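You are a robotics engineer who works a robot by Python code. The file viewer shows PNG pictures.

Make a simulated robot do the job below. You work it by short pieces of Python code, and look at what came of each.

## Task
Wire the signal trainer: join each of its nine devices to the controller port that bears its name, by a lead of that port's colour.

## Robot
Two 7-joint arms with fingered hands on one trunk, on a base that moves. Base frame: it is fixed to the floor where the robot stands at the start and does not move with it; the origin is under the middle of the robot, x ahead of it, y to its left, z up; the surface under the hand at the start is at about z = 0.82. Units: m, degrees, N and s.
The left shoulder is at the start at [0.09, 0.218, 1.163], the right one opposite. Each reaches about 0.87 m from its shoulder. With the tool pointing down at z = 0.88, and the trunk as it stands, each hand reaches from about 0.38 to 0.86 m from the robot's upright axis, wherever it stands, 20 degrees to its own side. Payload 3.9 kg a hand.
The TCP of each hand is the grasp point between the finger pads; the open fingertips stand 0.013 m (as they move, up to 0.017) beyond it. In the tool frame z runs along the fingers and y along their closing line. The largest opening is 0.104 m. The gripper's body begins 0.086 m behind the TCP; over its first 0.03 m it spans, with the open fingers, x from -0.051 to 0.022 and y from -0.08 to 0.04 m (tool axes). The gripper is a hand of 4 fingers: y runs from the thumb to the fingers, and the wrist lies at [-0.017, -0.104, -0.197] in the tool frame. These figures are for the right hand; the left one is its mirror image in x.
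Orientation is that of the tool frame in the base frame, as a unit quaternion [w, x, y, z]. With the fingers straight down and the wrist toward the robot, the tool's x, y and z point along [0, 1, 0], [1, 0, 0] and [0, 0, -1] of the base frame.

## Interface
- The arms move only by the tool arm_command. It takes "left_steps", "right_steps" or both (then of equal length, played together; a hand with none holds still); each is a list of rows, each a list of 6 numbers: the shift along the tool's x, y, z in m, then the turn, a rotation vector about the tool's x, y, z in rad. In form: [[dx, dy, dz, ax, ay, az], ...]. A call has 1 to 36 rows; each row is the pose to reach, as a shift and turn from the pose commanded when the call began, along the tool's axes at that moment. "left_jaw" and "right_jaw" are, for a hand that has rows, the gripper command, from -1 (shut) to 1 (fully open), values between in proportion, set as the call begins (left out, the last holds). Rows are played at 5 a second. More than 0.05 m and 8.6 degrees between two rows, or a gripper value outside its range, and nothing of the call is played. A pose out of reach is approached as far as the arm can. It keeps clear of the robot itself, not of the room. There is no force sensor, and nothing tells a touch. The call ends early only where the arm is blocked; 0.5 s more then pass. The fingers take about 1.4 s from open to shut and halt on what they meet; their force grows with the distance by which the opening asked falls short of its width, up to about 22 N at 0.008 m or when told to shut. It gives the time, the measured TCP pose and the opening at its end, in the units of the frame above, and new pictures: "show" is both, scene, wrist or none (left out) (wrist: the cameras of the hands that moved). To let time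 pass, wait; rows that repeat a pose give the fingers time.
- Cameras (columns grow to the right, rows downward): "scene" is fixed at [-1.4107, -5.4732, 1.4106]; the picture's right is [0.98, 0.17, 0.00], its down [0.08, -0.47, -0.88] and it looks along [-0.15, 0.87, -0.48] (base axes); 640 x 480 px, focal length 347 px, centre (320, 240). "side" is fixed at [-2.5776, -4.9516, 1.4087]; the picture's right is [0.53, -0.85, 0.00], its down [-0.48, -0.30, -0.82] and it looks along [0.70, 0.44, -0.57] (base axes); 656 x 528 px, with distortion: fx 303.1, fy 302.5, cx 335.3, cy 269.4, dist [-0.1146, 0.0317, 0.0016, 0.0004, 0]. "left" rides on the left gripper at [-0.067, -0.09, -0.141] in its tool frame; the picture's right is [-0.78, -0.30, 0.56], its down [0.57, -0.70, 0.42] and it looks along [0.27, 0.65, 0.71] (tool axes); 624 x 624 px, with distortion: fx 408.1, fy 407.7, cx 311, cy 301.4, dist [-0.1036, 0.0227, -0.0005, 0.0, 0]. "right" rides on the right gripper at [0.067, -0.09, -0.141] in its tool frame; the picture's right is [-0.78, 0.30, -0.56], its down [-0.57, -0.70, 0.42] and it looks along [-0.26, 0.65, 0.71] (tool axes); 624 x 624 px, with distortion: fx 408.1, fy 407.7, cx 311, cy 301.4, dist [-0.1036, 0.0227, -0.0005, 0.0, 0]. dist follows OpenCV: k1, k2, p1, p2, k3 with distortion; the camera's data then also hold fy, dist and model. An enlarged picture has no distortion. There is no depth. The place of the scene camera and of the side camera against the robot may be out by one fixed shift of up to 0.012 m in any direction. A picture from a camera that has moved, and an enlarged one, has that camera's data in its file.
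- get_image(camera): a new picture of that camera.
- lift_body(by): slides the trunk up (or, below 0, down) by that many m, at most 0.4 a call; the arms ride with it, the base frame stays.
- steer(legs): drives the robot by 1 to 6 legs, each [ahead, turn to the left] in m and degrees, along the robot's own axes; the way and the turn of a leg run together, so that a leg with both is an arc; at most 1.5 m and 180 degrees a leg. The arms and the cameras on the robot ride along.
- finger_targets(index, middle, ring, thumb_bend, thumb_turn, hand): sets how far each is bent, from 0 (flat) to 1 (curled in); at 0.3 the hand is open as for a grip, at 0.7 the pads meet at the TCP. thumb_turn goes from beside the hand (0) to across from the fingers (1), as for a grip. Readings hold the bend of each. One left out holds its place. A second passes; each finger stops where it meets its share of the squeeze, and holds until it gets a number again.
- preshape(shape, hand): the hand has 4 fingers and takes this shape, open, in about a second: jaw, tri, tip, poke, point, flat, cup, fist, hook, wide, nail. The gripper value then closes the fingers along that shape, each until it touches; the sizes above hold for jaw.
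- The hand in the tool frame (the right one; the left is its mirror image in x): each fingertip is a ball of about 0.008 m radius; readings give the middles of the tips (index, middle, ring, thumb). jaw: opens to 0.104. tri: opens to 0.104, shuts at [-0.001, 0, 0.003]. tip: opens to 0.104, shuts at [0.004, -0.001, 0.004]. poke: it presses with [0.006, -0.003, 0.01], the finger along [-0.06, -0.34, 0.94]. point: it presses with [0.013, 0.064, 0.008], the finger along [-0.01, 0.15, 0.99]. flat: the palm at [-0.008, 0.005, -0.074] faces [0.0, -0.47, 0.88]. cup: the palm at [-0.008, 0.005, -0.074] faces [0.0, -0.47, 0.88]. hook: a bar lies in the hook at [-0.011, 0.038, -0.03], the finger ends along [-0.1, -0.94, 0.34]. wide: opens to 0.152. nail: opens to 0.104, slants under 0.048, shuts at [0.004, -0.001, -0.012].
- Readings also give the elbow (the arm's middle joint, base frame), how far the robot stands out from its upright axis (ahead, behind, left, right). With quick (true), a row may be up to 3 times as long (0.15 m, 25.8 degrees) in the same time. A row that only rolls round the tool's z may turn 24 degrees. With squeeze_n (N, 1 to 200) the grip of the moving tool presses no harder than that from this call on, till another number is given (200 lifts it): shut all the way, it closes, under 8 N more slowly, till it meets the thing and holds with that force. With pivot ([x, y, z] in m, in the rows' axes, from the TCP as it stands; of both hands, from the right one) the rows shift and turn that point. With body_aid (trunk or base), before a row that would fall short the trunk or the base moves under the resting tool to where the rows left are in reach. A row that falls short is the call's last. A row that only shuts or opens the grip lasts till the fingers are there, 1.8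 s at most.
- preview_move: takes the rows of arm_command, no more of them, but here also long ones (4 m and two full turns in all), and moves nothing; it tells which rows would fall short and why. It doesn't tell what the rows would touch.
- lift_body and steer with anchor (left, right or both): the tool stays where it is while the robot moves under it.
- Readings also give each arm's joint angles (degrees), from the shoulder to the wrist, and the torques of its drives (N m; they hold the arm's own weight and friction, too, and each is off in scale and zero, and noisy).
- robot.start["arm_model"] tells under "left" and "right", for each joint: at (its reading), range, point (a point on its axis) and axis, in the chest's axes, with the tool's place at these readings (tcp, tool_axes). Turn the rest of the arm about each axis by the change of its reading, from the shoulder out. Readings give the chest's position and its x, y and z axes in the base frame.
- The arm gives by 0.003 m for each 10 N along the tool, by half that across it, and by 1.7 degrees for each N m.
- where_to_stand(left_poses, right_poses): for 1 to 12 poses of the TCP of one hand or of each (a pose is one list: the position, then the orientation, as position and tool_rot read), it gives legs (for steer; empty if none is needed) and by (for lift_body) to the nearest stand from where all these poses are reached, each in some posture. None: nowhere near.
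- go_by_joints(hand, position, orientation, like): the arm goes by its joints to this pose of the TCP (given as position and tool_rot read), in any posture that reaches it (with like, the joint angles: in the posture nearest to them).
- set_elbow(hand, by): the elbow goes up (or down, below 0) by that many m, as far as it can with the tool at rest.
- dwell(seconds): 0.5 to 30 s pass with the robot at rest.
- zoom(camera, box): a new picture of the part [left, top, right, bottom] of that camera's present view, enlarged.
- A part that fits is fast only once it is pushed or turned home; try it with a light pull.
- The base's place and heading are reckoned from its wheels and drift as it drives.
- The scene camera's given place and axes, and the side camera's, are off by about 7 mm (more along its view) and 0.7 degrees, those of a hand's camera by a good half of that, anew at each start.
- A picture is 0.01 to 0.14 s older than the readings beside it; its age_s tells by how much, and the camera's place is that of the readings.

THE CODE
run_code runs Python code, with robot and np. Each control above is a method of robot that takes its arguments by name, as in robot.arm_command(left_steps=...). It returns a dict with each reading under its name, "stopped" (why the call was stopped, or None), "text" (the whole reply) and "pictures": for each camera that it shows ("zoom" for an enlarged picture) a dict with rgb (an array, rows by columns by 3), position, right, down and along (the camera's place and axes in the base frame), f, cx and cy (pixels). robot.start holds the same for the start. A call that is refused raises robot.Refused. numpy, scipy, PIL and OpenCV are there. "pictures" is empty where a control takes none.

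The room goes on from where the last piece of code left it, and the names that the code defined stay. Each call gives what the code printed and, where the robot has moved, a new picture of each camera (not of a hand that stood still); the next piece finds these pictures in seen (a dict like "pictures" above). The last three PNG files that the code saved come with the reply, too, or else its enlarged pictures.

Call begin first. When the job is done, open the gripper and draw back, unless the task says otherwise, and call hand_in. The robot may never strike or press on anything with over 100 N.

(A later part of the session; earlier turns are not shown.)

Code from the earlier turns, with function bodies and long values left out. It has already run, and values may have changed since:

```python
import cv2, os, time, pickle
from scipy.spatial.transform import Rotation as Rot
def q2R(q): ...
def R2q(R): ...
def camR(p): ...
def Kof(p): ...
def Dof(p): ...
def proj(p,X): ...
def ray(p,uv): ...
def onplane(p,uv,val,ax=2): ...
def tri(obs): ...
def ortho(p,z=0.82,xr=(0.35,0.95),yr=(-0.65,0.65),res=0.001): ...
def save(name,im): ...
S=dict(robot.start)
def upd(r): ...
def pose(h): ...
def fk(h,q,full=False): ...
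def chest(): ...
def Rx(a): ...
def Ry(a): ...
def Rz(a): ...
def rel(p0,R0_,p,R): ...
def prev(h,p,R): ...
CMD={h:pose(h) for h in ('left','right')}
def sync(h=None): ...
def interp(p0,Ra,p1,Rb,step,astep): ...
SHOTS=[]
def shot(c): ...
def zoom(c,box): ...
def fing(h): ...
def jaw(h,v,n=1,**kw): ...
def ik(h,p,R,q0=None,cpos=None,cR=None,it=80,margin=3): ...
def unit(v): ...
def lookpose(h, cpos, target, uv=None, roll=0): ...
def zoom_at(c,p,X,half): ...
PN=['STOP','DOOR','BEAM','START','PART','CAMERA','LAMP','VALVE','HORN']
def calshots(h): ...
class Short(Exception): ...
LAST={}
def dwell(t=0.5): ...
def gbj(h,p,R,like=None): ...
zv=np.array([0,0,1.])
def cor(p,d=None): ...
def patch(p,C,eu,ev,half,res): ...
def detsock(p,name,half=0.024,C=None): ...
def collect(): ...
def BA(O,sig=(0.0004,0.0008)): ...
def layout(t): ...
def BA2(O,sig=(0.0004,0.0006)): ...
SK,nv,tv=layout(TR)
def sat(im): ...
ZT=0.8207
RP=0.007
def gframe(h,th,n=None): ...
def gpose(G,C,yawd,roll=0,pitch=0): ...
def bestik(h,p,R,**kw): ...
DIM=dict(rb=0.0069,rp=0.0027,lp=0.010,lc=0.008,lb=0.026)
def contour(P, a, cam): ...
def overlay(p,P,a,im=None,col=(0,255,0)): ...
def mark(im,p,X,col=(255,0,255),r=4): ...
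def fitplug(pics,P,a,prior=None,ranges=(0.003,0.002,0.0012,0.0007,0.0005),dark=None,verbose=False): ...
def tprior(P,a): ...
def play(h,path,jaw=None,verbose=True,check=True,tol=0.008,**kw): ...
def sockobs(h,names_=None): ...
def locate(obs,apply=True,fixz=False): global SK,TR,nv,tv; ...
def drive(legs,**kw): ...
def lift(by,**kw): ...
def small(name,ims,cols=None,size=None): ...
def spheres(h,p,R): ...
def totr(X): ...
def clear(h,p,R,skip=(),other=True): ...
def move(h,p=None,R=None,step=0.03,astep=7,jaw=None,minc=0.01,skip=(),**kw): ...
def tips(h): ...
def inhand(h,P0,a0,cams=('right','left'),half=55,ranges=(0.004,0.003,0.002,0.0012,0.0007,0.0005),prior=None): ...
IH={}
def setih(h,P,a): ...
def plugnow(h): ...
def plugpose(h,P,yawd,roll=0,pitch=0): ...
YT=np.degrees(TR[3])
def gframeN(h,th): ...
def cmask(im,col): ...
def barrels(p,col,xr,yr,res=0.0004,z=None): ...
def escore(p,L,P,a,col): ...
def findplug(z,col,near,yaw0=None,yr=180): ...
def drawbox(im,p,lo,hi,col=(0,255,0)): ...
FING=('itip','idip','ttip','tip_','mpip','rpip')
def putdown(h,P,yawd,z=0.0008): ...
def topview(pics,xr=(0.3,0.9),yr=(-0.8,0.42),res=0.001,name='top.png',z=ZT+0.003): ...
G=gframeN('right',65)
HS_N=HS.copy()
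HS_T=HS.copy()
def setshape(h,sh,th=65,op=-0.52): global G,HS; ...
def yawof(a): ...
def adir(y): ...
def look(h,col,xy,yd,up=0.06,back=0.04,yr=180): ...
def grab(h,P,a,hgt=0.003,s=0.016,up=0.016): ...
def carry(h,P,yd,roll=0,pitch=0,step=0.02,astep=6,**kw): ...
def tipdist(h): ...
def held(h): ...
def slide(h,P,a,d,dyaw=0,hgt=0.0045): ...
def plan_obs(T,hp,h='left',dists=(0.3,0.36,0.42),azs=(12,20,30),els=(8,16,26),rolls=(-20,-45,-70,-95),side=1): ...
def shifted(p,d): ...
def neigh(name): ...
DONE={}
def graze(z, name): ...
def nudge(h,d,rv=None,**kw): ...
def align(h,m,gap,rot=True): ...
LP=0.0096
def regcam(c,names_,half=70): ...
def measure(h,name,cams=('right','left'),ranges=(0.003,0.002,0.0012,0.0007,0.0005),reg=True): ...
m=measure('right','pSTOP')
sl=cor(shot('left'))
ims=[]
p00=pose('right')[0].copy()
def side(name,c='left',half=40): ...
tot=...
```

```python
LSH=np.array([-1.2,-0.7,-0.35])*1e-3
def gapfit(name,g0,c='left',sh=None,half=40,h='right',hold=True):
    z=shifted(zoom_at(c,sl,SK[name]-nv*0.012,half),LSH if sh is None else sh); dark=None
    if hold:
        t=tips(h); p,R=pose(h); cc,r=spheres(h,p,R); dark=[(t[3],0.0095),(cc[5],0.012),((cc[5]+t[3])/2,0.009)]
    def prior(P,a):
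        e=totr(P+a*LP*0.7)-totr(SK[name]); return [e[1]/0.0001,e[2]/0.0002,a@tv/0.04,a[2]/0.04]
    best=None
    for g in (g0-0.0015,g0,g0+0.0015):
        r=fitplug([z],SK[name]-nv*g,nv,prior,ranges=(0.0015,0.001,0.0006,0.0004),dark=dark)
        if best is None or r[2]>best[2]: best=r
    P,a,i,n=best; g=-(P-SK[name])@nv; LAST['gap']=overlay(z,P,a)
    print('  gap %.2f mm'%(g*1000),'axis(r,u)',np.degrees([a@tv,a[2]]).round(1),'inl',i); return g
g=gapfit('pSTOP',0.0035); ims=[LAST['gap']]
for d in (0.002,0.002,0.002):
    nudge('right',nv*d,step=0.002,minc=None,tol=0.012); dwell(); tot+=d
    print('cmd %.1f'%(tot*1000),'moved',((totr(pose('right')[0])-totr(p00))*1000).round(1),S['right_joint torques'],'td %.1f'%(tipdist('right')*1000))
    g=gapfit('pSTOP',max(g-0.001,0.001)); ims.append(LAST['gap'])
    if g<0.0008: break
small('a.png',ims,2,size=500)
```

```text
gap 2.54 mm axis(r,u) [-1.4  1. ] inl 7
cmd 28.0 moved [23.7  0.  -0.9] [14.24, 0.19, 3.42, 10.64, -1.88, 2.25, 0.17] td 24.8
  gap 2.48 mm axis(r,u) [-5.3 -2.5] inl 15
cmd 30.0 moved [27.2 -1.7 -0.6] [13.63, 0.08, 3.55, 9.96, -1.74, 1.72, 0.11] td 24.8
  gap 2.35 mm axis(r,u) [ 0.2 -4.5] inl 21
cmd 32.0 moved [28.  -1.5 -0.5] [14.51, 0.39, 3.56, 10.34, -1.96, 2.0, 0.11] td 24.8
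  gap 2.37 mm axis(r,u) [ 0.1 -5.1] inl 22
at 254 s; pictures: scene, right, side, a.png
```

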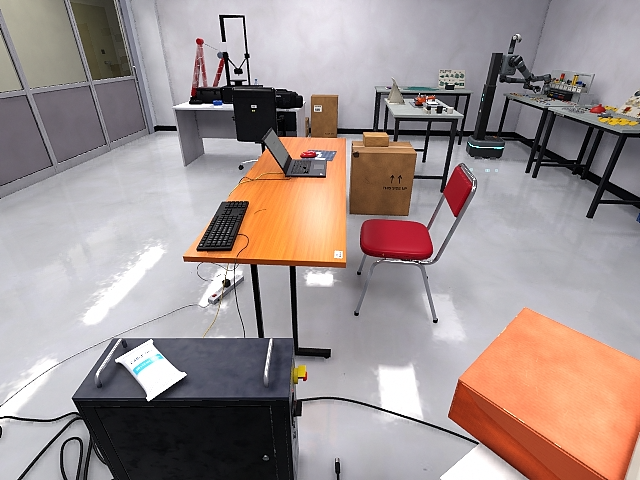

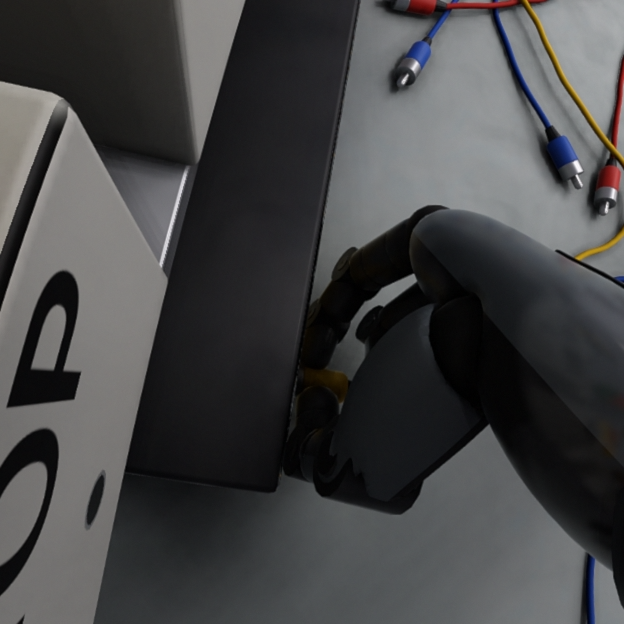

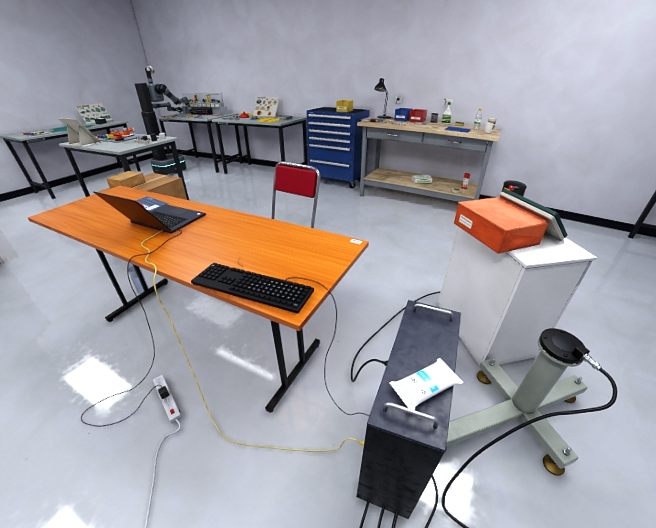

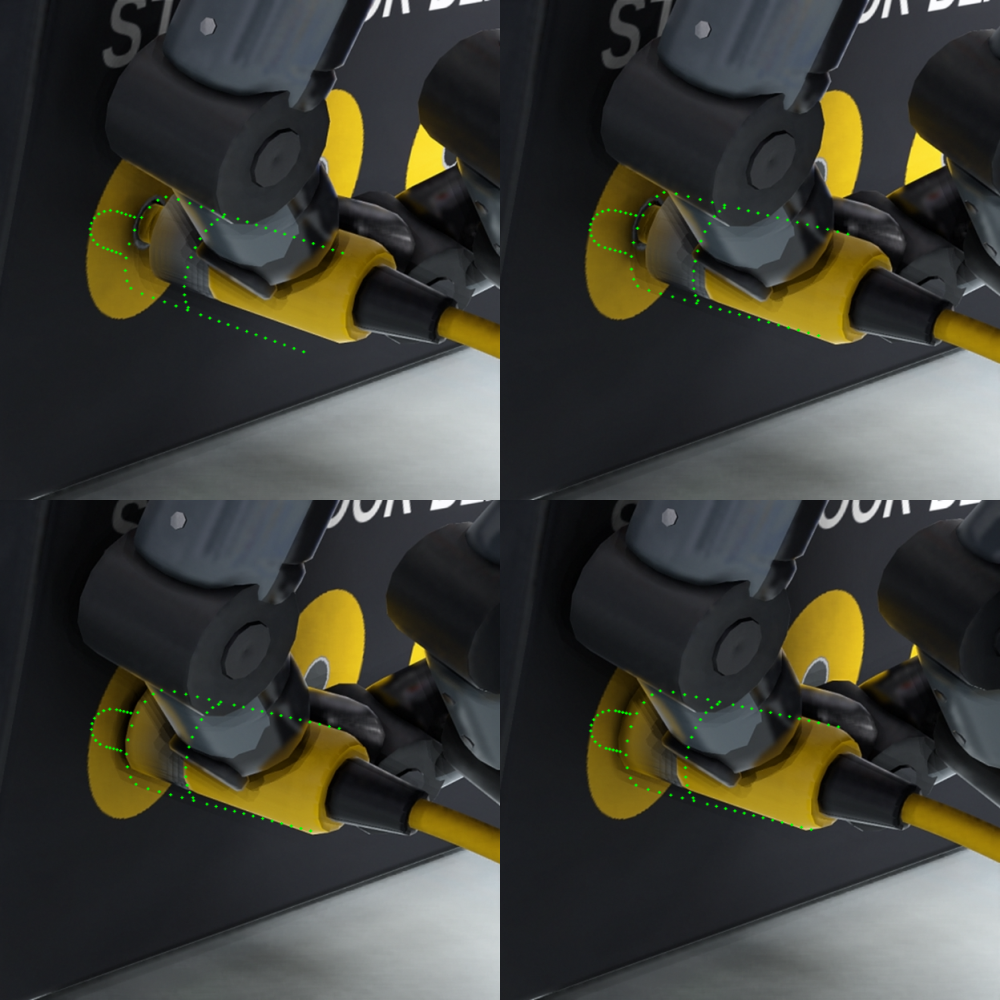

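```python
ims=[]
for d in (-0.005,-0.002,-0.0015):
    nudge('right',nv*d,step=0.002,minc=None,tol=0.012); dwell(); tot+=d
    print('cmd %.1f'%(tot*1000),'moved',((totr(pose('right')[0])-totr(p00))*1000).round(1),S['right_joint torques'],'td %.1f'%(tipdist('right')*1000))
    ims.append(side('pSTOP')['rgb'])
small('a.png',ims,3,size=420)
```

```text
cmd 27.0 moved [27.8 -1.3 -1.3] [11.89, 0.12, 2.97, 8.66, -1.2, 0.03, 0.1] td 24.2
cmd 25.0 moved [27.9 -2.2  0.2] [10.59, -1.12, 2.74, 7.85, -0.78, -1.05, 0.03] td 23.4
cmd 23.5 moved [26.2 -1.2 -0.9] [10.68, -1.36, 2.88, 7.61, -0.83, -1.5, 0.05] td 22.8
at 258 s; pictures: scene, side, a.png
```

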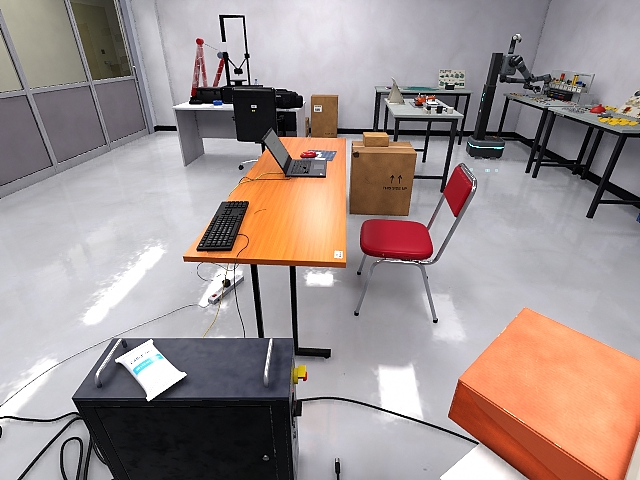

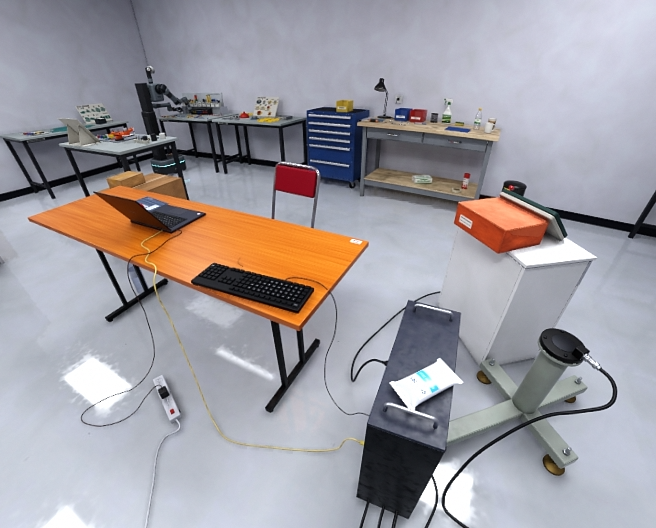

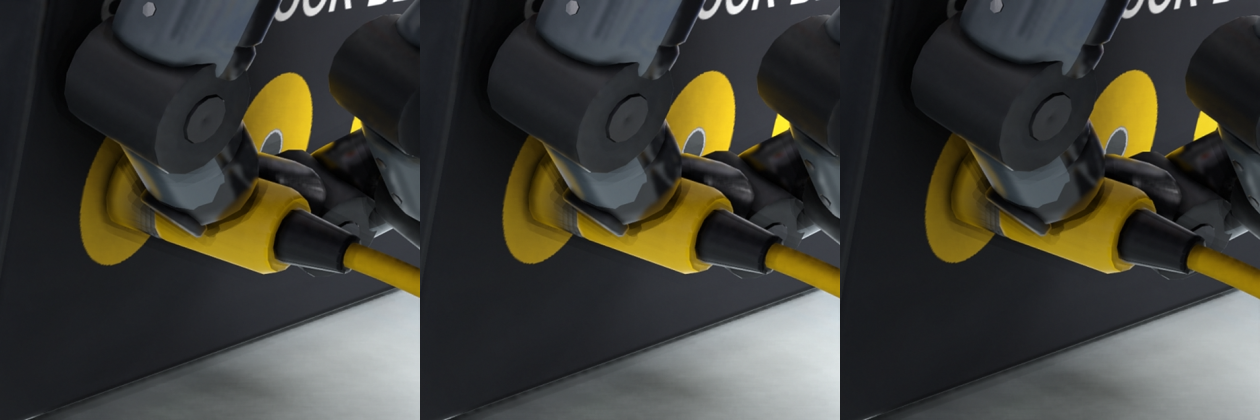

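```python
def release(h,up=0.035):
    jaw(h,-0.52,squeeze_n=5); p,R=CMD[h]; u=R@G[1][:,2]; u=unit(u-nv*(u@nv))
    move(h,p-nv*0.004,R,step=0.004,minc=None,verbose=False)
    move(h,p-nv*0.012+u*0.02,R,step=0.008,minc=None,verbose=False)
    move(h,p-nv*0.04+u*up+zv*0.01,R,step=0.012,minc=None,verbose=False)
nudge('right',nv*0.0035,step=0.002,minc=None); release('right'); DONE['pSTOP']='y'; dwell()
g=gapfit('pSTOP',0.001,hold=False)
z=zoom('side',[165,85,225,125])
save('a.png',LAST['gap']); save('b.png',z['rgb'])
```

```text
gap 1.96 mm axis(r,u) [ 6.4 -0.9] inl 58
at 263 s; pictures: scene, right, side, a.png, b.png
```

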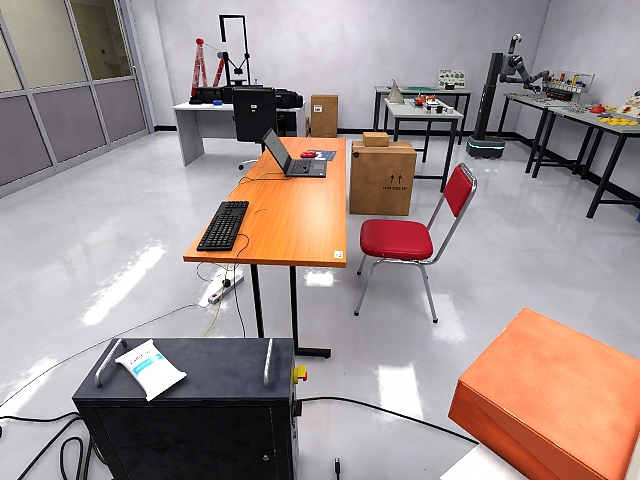

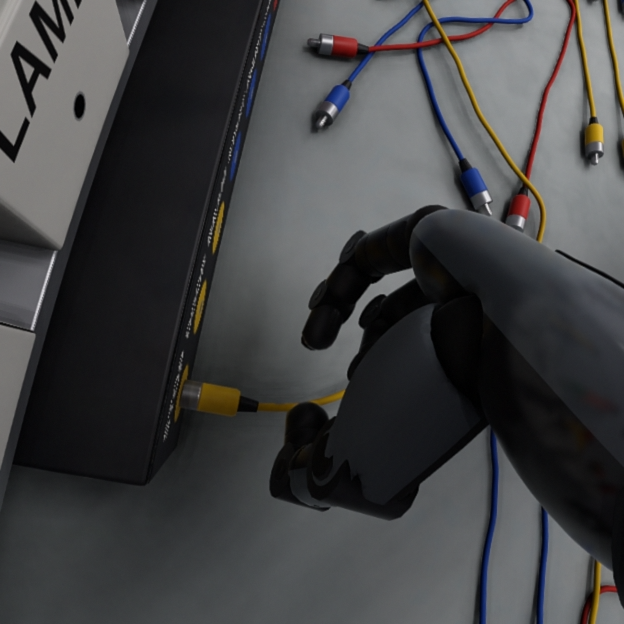

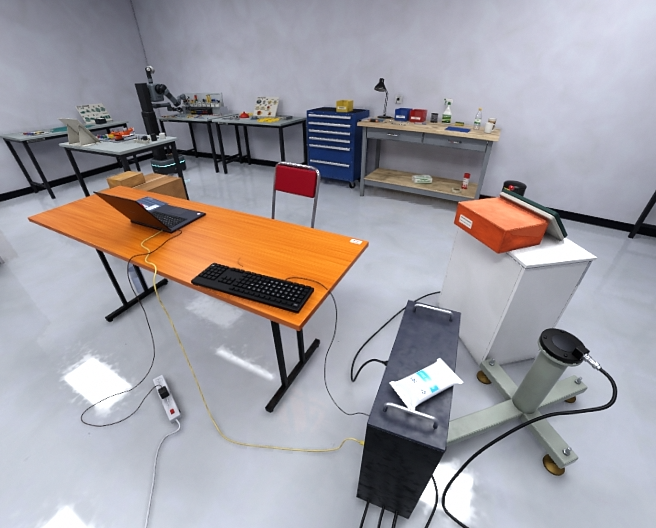

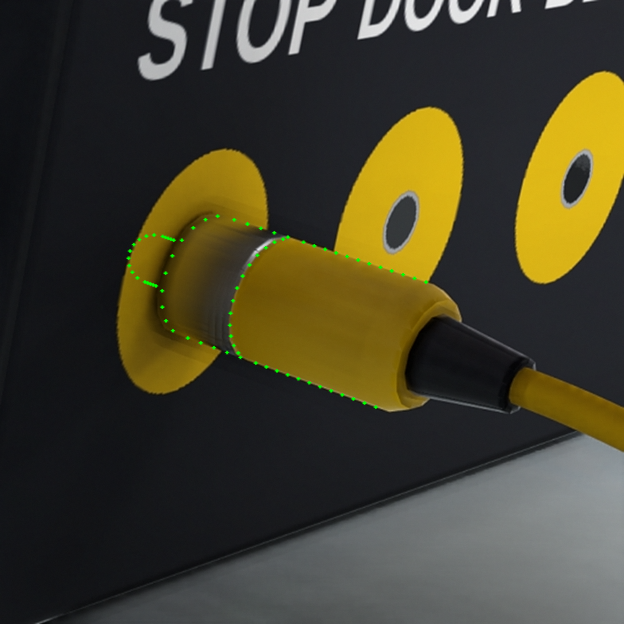

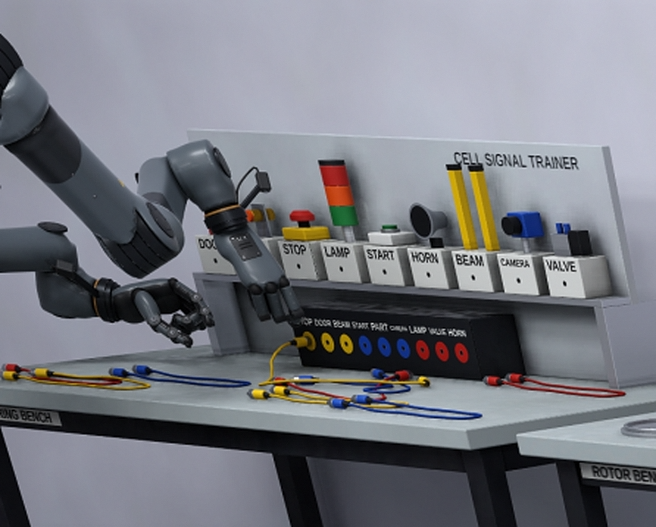

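```python
s_=cor(shot('right')); z=zoom_at('right',s_,SK['pSTOP']-nv*0.012,45); im=z['rgb']; save('a.png',(255*(im/255.)**0.7).astype(np.uint8))
def hover(y,x=0.58,z=1.02,yd=90):
    p,R=gpose(G,[x,y,z],yd); move('right',p,R,verbose=False); dwell(); return shot('right')
move('left',CMD['left'][0]+[-0.08,0.06,0.1],verbose=False)
p,R=gpose(G,[0.66,-0.05,0.96],20,roll=10); move('right',p,R)
ss=[hover(-0.25,0.62,1.0),hover(-0.45,0.62,1.0),hover(-0.6,0.62,1.0)]
topview(ss,xr=(0.38,0.9),yr=(-0.8,0.1));
```

```text
right at [ 0.662  -0.0464  0.9471] err mm [1.7 1.6 0.5] deg [-0.1  0.1 -0.2] w 0.0244 q [47.1, 28.9, -63.6, 108.3, 29.0, -115.2, 165.7] elbow z 1.0944
at 274 s; pictures: scene, right, left, side, a.png, top.png
```

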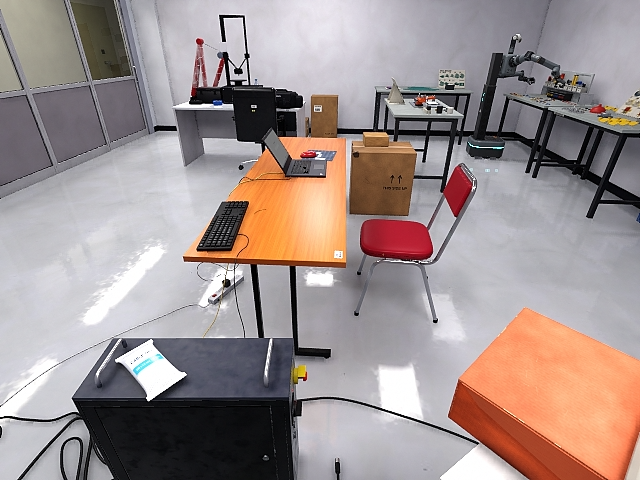

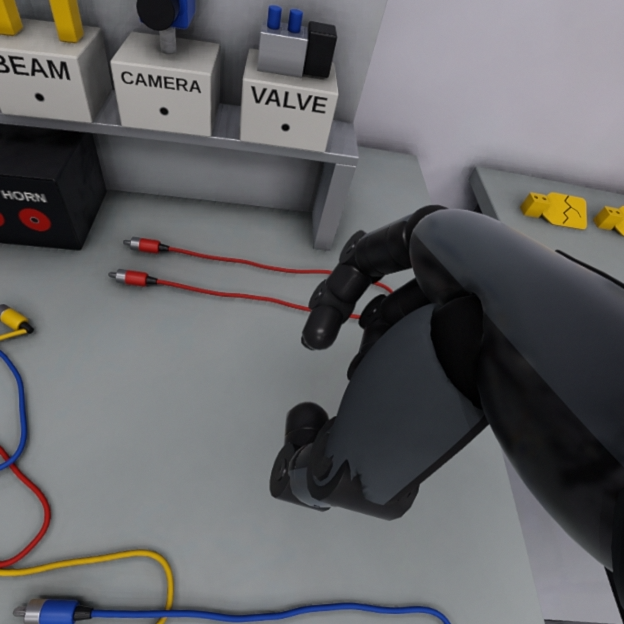

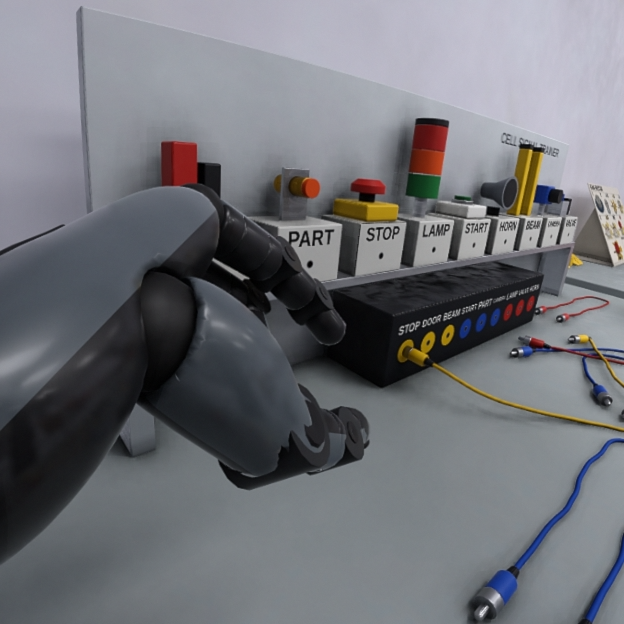

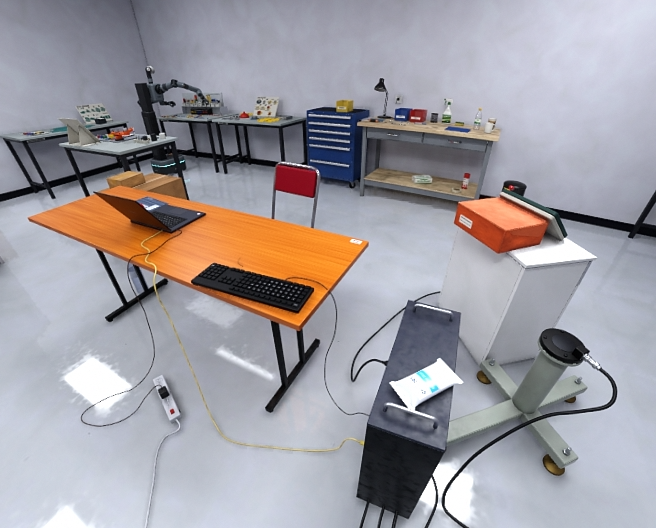

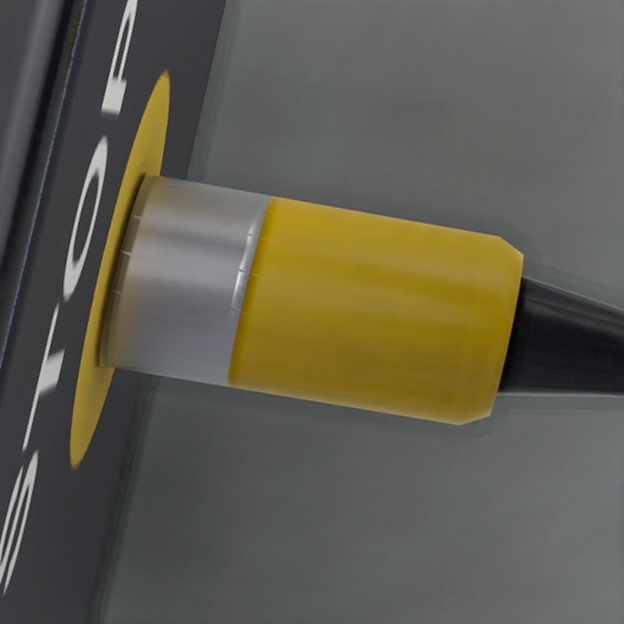

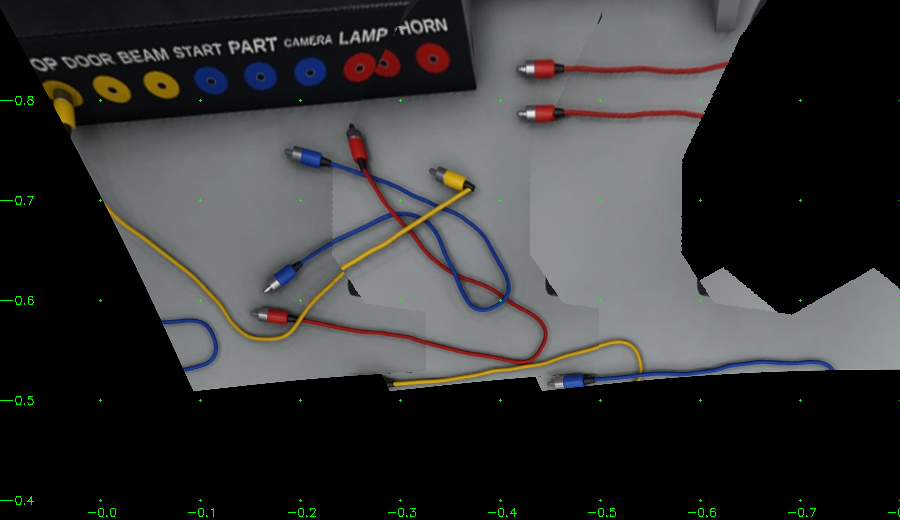

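```python
setshape('right','tip',64,op=-0.58)
P,a=look('right','y',[0.722,-0.352],70,back=0.05,up=0.06)
s_=SHOTS[-1]; o=topview([s_],xr=(0.64,0.80),yr=(-0.44,-0.26),res=0.0003,name='b.png')
save('a.png',LAST['look'])
```

```text
found [ 0.7235 -0.3403  0.8277] yaw 67.6 pitch -0.5 inl 73 76
at 281 s; pictures: scene, right, side, b.png, a.png
```

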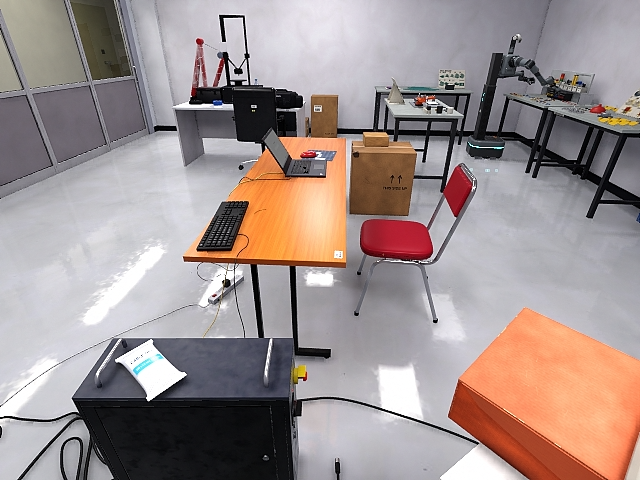

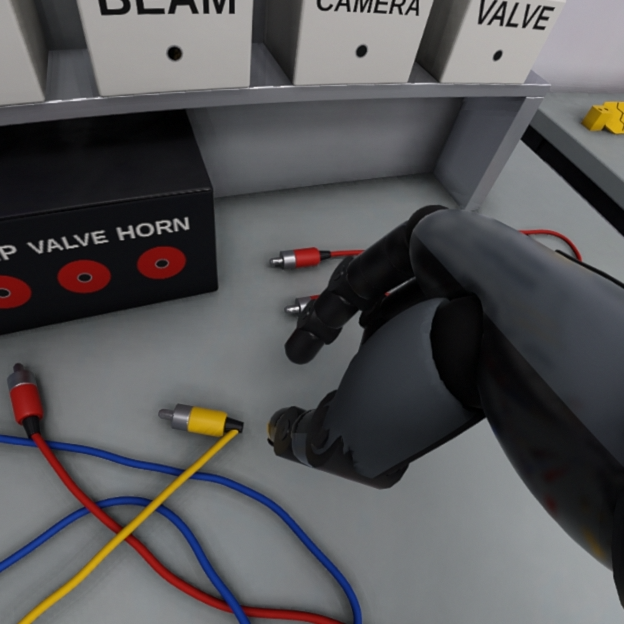

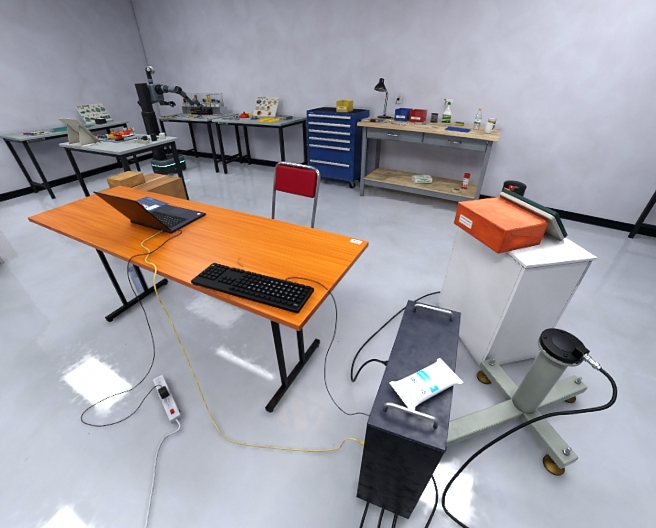

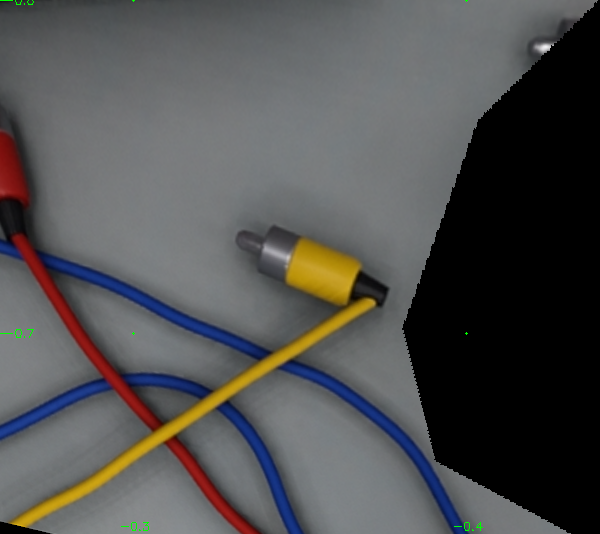

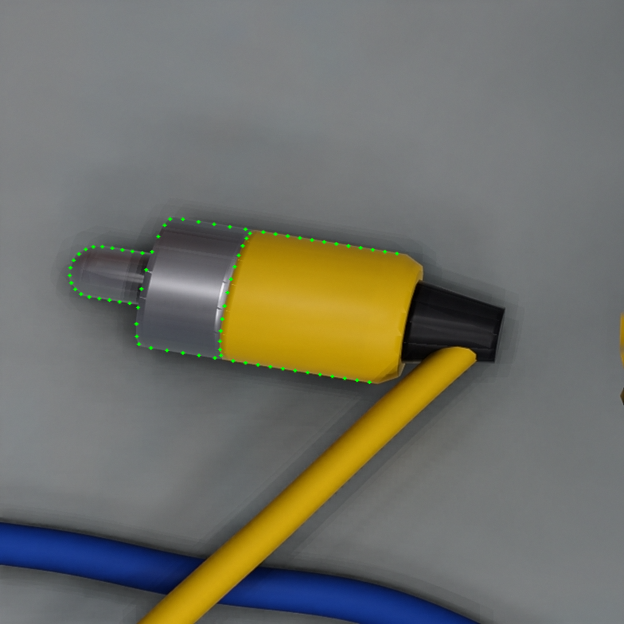

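```python
def swing(h,P,a,dyaw,d=(0,0),s=0.006,op=-0.73,hgt=0.0047,hy0=None,hy1=None):
    # cage the pin and turn the plug about its boot
    yd=yawof(a); B=P-a*0.036; B[2]=ZT+RP; jaw(h,op,squeeze_n=3); d=np.r_[d,0]
    hy0=yd if hy0 is None else hy0; hy1=yd+dyaw if hy1 is None else hy1
    def at(u,z): return gpose(G,B+d*u+adir(yd+dyaw*u)*(0.036+s)+[0,0,z],hy0+(hy1-hy0)*u)
    move(h,*at(0,0.03),verbose=False,minc=0.004); move(h,*at(0,0.008),step=0.008,minc=0.002,verbose=False); move(h,*at(0,hgt),step=0.004,minc=None,verbose=False)
    n=int(max(abs(dyaw)/5,abs(hy1-hy0)/6,np.linalg.norm(d)/0.006))+1; path=[at(u,hgt) for u in np.linspace(0,1,n+1)[1:]]
    c=min(clear(h,p,R,('itip','ttip')) for p,R in path)
    if c[0]<0.002: raise Short(str(c))
    play(h,path,verbose=False); p,R=CMD[h]; move(h,p+adir(yd+dyaw)*0.003+[0,0,0.03],R,step=0.01,minc=None,verbose=False)
swing('right',P,a,-62,d=(0.0,-0.006))
move('right',CMD['right'][0]+[-0.05,0,0.03],verbose=False)
setshape('right','nail',65)
P,a=look('right','y',[0.728,-0.38],15,back=0.04,up=0.05)
save('a.png',cv2.resize(LAST['look'],(400,400)))
```

```text
found [ 0.7431 -0.3681  0.8279] yaw 9.3 pitch -0.2 inl 74 76
at 295 s; pictures: scene, right, side, a.png
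```

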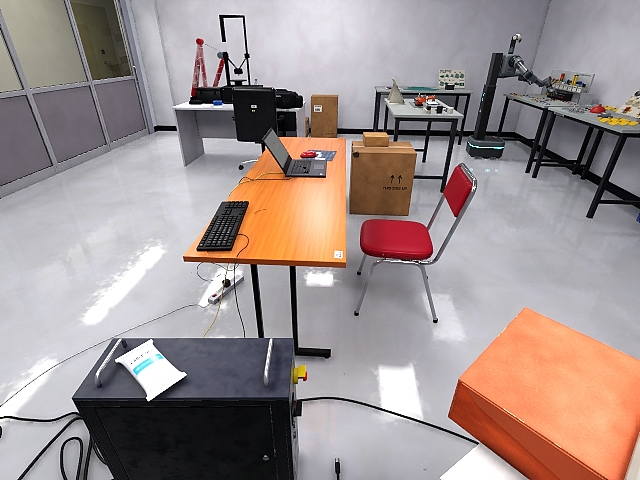

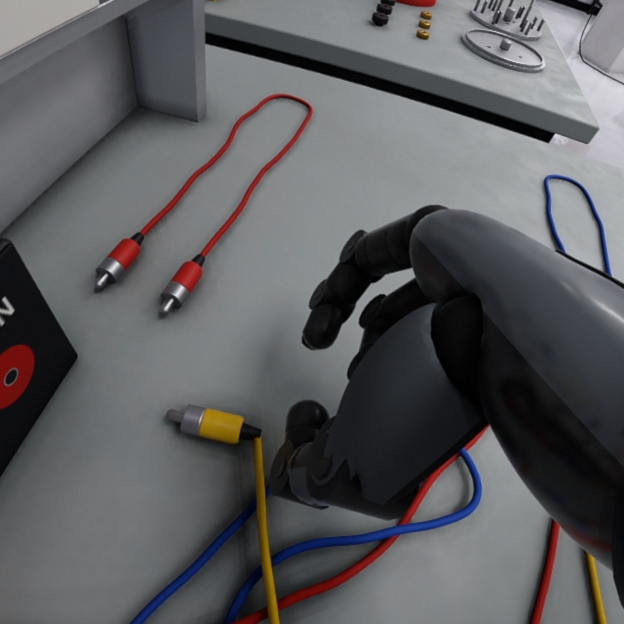

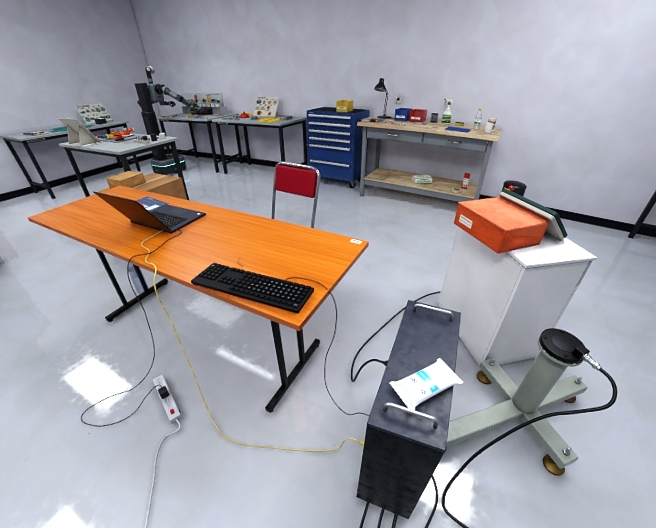

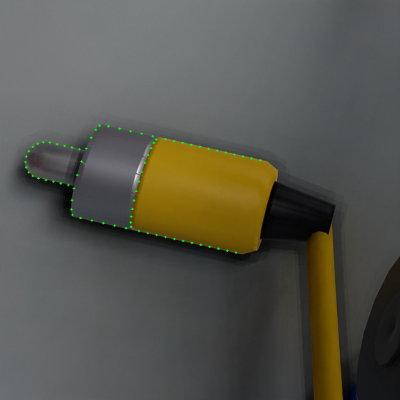

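```python
def grab(h,P,a,hgt=0.003,s=0.0185,up=0.018):
    C=P-a*s; C[2]=ZT+RP; yd=yawof(a)
    p,R=gpose(G,C+[0,0,0.03],yd); move(h,p,R,verbose=False,minc=0.004)
    p,R=gpose(G,C+[0,0,0.008],yd); move(h,p,R,step=0.008,minc=0.002,verbose=False)
    p,R=gpose(G,C+[0,0,hgt],yd); move(h,p,R,step=0.0025,minc=None,verbose=False); dwell()
    e=pose(h)[0]-p; g,F=G; IH[h]=(g+F[:,0]*s-F[:,2]*0.0025,F[:,0].copy())
    jaw(h,-1,squeeze_n=5); w=S[h+'_width']
    move(h,p+[0,0,up],R,step=0.008,minc=None,verbose=False)
    print('grab err',(e*1000).round(1),'w',w,S[h+'_width'],'tipdist %.1f'%(tipdist(h)*1000)); held(h)
    jaw(h,-1,squeeze_n=22); held(h)
grab('right',P,a)
for ro in (15,25,35):
  for dz in (0,0.08):
    hp=plugpose('right',SK['dSTOP'],YT,roll=ro); c=chest()[0]+[0,0,dz]; q,e,pts=ik('right',*hp,cpos=c,q0=[50,-10,-25,60,-10,-100,148]); print(ro,dz,q.round(),round(e,4),clear('right',*hp,other=False,skip=FING))
for X,y in (([0.72,-0.36,1.03],30),([0.64,-0.1,1.03],70),([0.62,0.22,1.0],80),([0.62,0.3,1.0],80),([0.68,0.12,0.98],45)):
    hp=plugpose('right',X,y,roll=15); q,e,pts=ik('right',*hp,q0=[30,10,-35,90,0,-90,100]); print(X,q.round(),round(e,4))
```

```text
grab err [ 0.7  0.4 -0.3] w 0.008 0.0079 tipdist 26.1
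15 0 [  58.  -13.  -28.   46.   -4. -103.  151.] 0.0 (np.float64(0.015935431506953708), 'tmcp', 'dev')
15 0.08 [ 59. -13. -38.  34.   5. -90. 157.] 0.0 (np.float64(0.015935431506953708), 'tmcp', 'dev')
25 0 [  54.  -11.  -24.   55.   -1. -102.  149.] 0.0 (np.float64(0.018210773481597435), 'tmcp', 'dev')
25 0.08 [ 52. -11. -29.  45.   2. -90. 153.] 0.0 (np.float64(0.018210773481597435), 'tmcp', 'dev')
35 0 [  50.   -9.  -21.   62.    6. -100.  149.] 0.0 (np.float64(0.016078092091654905), 'ipip', 'shelf')
35 0.08 [ 47.  -9. -25.  53.   6. -89. 150.] 0.0 (np.float64(0.016078092091654905), 'ipip', 'shelf')
[0.72, -0.36, 1.03] [  17.   42.   -6.  111.   25. -103.  103.] 0.0002
[0.64, -0.1, 1.03] [ 28.  49. -36. 132.  38. -96. 106.] 0.0002
[0.62, 0.22, 1.0] [ 43.  -6. -53.  91.  11. -99. 105.] 0.0002
[0.62, 0.3, 1.0] [ 60. -12. -60.  74.  23. -92. 116.] 0.0002
[0.68, 0.12, 0.98] [  38.   -5.  -48.   88.   -1. -108.  126.] 0.0
at 301 s; pictures: scene, right, side
```

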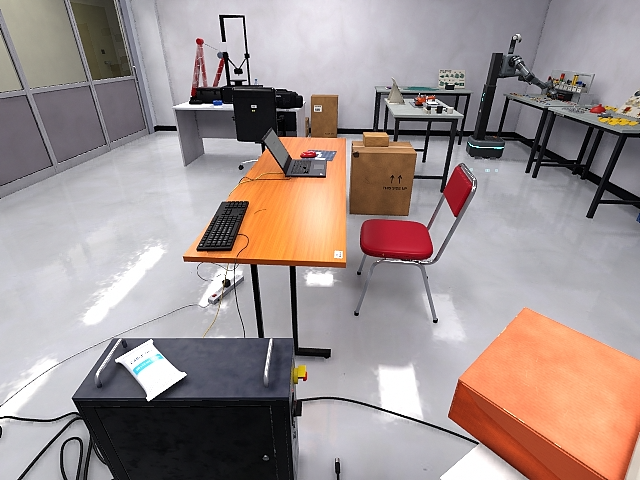

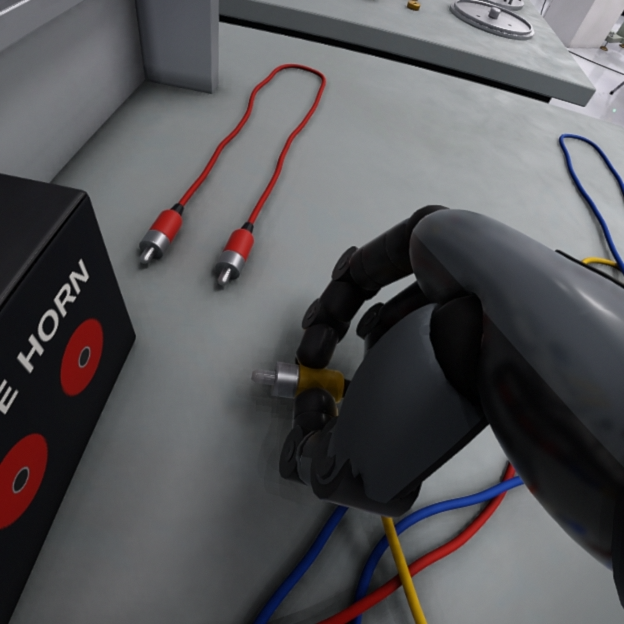

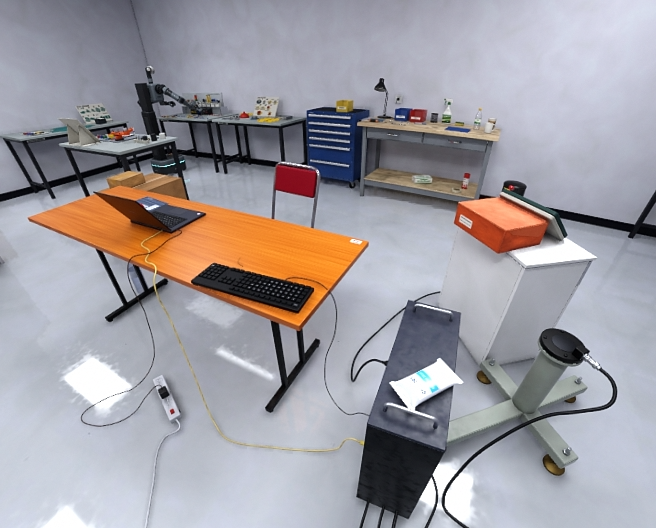

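```python
move('left',[0.62,0.47,0.99],verbose=False)
carry('right',[0.725,-0.365,1.0],25,roll=10,verbose=False)
carry('right',[0.68,-0.30,1.04],50,roll=15,verbose=False); held('right')
carry('right',[0.66,0.0,1.04],75,roll=15,verbose=False)
carry('right',[0.66,0.30,1.0],80,roll=15); held('right'); s1=shot('left')
carry('right',[0.69,0.12,0.975],45,roll=20,verbose=False)
carry('right',SK['dSTOP']-nv*0.045,YT,roll=25); held('right')
ob=plan_obs(SK['dSTOP'],plugpose('right',SK['dSTOP']-nv*0.02,YT,roll=25),azs=(18,25,32),els=(0,8,16))
move('left',*ob); dwell()
m=measure('right','dSTOP',ranges=(0.005,0.003,0.002,0.0012,0.0007,0.0005))
small('a.png',LAST['meas'],size=500)
```

```text
right at [0.6536 0.2838 0.9873] err mm [-1.1  0.4 -2. ] deg [-0.   0.2 -0.2] w 0.0051 q [76.9, -4.1, -73.1, 68.5, 46.1, -79.7, 123.4] elbow z 1.1843
right at [0.7471 0.034  0.9531] err mm [ 0.5  2.  -0.9] deg [-0.3  0.2  0. ] w 0.0052 q [57.1, 11.7, -55.0, 78.2, 36.5, -105.2, 172.7] elbow z 1.1115
obs [  1.49   0.42  32.     0.   -20.  ] [0.7067 0.2698 0.9443] [  8.  26.  16.  81. 116. -68. -66.] [0.2615 0.3559 1.0057]
left at [0.7071 0.2692 0.9428] err mm [ 0.4 -0.6 -1.5] deg [ 0.  -0.1  0.3] w 0.0305 q [7.5, 28.9, 13.3, 80.1, 119.7, -65.9, -67.3] elbow z 1.0119
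tip(depth,right,up) [-37.8   -1.78  -0.26] axis(r,u) [5.  6.7] inl 93 td 23.4 tool [18.7 -6.2 -3.4]  r:[-2.2  0.1 -1.5]2 l:[-1.8 -1.2 -0.2]2
at 321 s; pictures: scene, right, left, side, a.png
```

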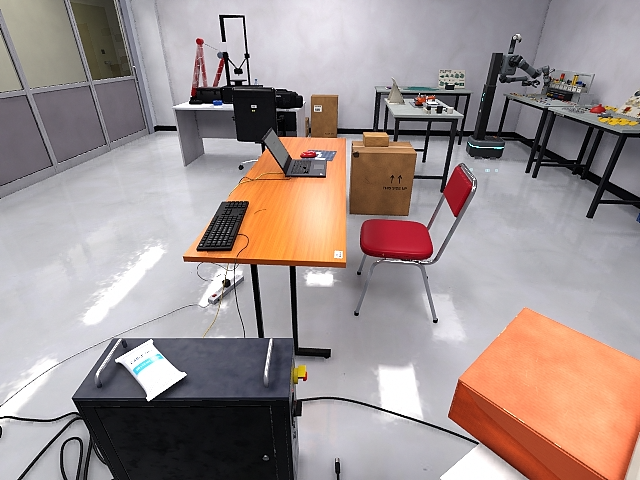

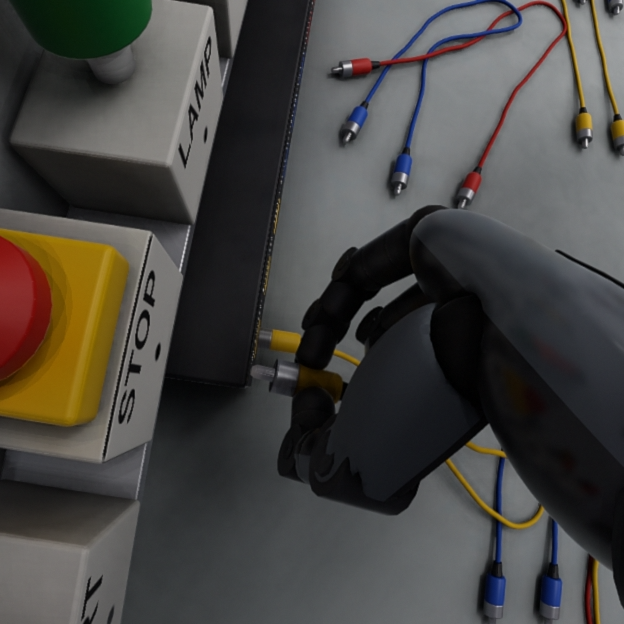

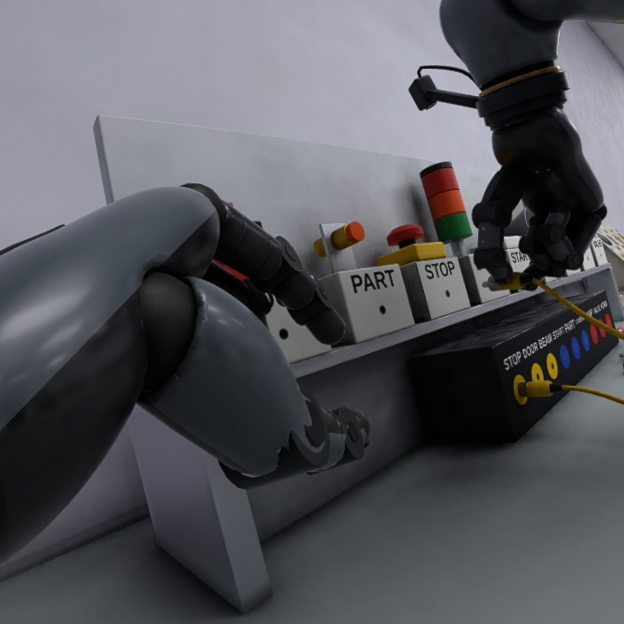

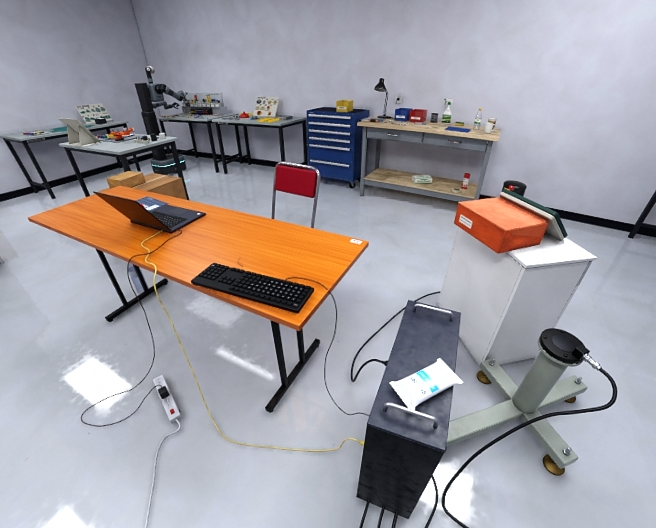

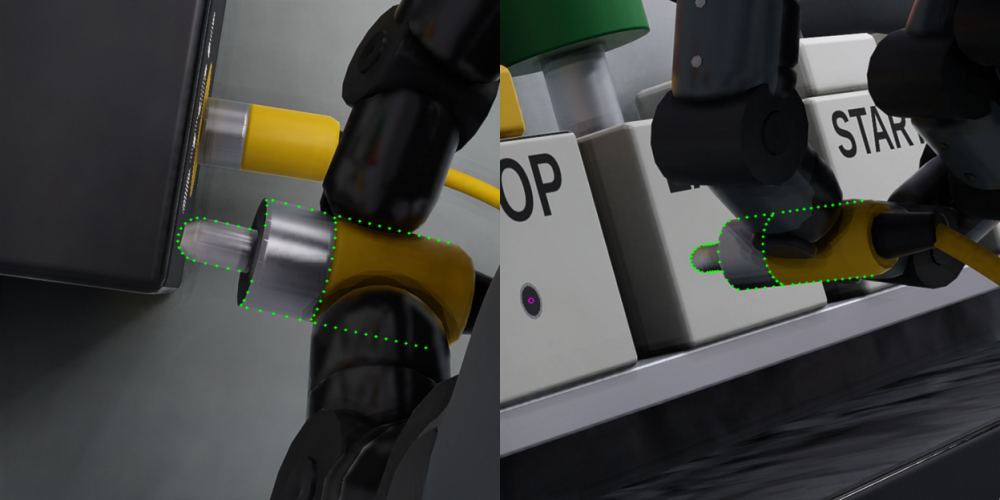

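```python
def elbow(h,by):
    r=upd(robot.set_elbow(hand=h,by=by)); dwell(); print('elbow',S[h+'_elbow'],S[h+'_joint angles'],(pose(h)[0]-CMD[h][0])*1000)
def lineup(h,name,gap=0.02,first=True,cams=('right','left')):
    m=measure(h,name,cams,ranges=(0.005,0.003,0.002,0.0012,0.0007,0.0005)) if first else LAST['m']
    for k in range(6):
        P,a,e,ang,i=m
        if i<45: raise Short('poor in-hand fit')
        if k>0 and LAST['regok'] and np.hypot(e[1],e[2])<0.00045 and np.abs(ang).max()<1.6 and abs(-e[0]-gap)<0.004: LAST['m']=m; return m
        align(h,m,gap,rot=np.abs(ang).max()>0.8); held(h); m=measure(h,name,cams)
    LAST['m']=m; raise Short('not lined up')
def force(h,t0):
    P,Rt,pts,axs=fk(h,S[h+'_joint angles'],True); Rc=chest()[1]; J=np.cross(axs,P-pts)@Rc.T; w=1/np.array([1,1,0.5,0.8,0.25,0.15,0.15])
    F=np.linalg.lstsq(np.vstack([J*w[:,None],np.eye(3)*0.15]),np.r_[(np.array(S[h+'_joint torques'])-t0)*w,0,0,0],rcond=None)[0]
    return np.array([F@nv,F@tv,F[2]])
elbow('right',-0.07)
m=lineup('right','dSTOP',0.022)
print(S['right_joint angles'],clear('right',CMD['right'][0]+nv*0.036,CMD['right'][1],skip=FING))
small('a.png',LAST['meas'],size=500)
```

```text
elbow [0.4074, -0.1473, 1.0685] [45.9, -5.9, -33.8, 71.3, 5.0, -109.2, 154.8] [ 0.7793  1.4565 -0.5487]
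tip(depth,right,up) [-37.66  -1.51   0.47] axis(r,u) [5.6 7.3] inl 92 td 23.4 tool [18.8 -6.3 -3.9]  r:[-2.1  0.2 -1.5]2 l:[-1.8 -1.2 -0.2]2
tip(depth,right,up) [-21.89  -0.51  -0.21] axis(r,u) [-4.5  0.2] inl 69 td 23.4 tool [17.6 -5.9 -1.9]  r:[0. 0. 0.]0 l:[-1.8 -1.2 -0.1]2
tip(depth,right,up) [-21.78   2.96   0.14] axis(r,u) [ 4.3 -0.3] inl 85 td 23.4 tool [16.7 -3.9 -2.9]  r:[0. 0. 0.]0 l:[-1.8 -1.2 -0.1]2
tip(depth,right,up) [-20.64  -2.92  -0.48] axis(r,u) [-8.7  0.1] inl 45 td 23.4 tool [18.1 -5.3 -3.1]  r:[0. 0. 0.]0 l:[-1.8 -1.2 -0.2]2
tip(depth,right,up) [-23.06   0.65   0.38] axis(r,u) [ 7.3 -0.1] inl 77 td 23.4 tool [17.2 -5.3 -2. ]  r:[0. 0. 0.]0 l:[-1.8 -1.2 -0.1]2
tip(depth,right,up) [-19.97   0.23   0.41] axis(r,u) [1.5 0.1] inl 68 td 23.4 tool [18.4 -5.1 -3.8]  r:[0. 0. 0.]0 l:[-1.8 -1.2 -0.2]2
tip(depth,right,up) [-24.32  -0.96  -0.18] axis(r,u) [-4.8  0.1] inl 51 td 23.4 tool [16.1 -6.4 -3.1]  r:[0. 0. 0.]0 l:[-1.8 -1.2 -0.1]2
Traceback (most recent call last):
  File "code47", line 17, in <module>
    m=lineup('right','dSTOP',0.022)
  File "code47", line 11, in lineup
    LAST['m']=m; raise Short('not lined up')
                 ^^^^^^^^^^^^^^^^^^^^^^^^^^^
Short: not lined up
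at 333 s; pictures: scene, right, side, 745_zoom.png, 746_zoom.png, 747_zoom.png
```

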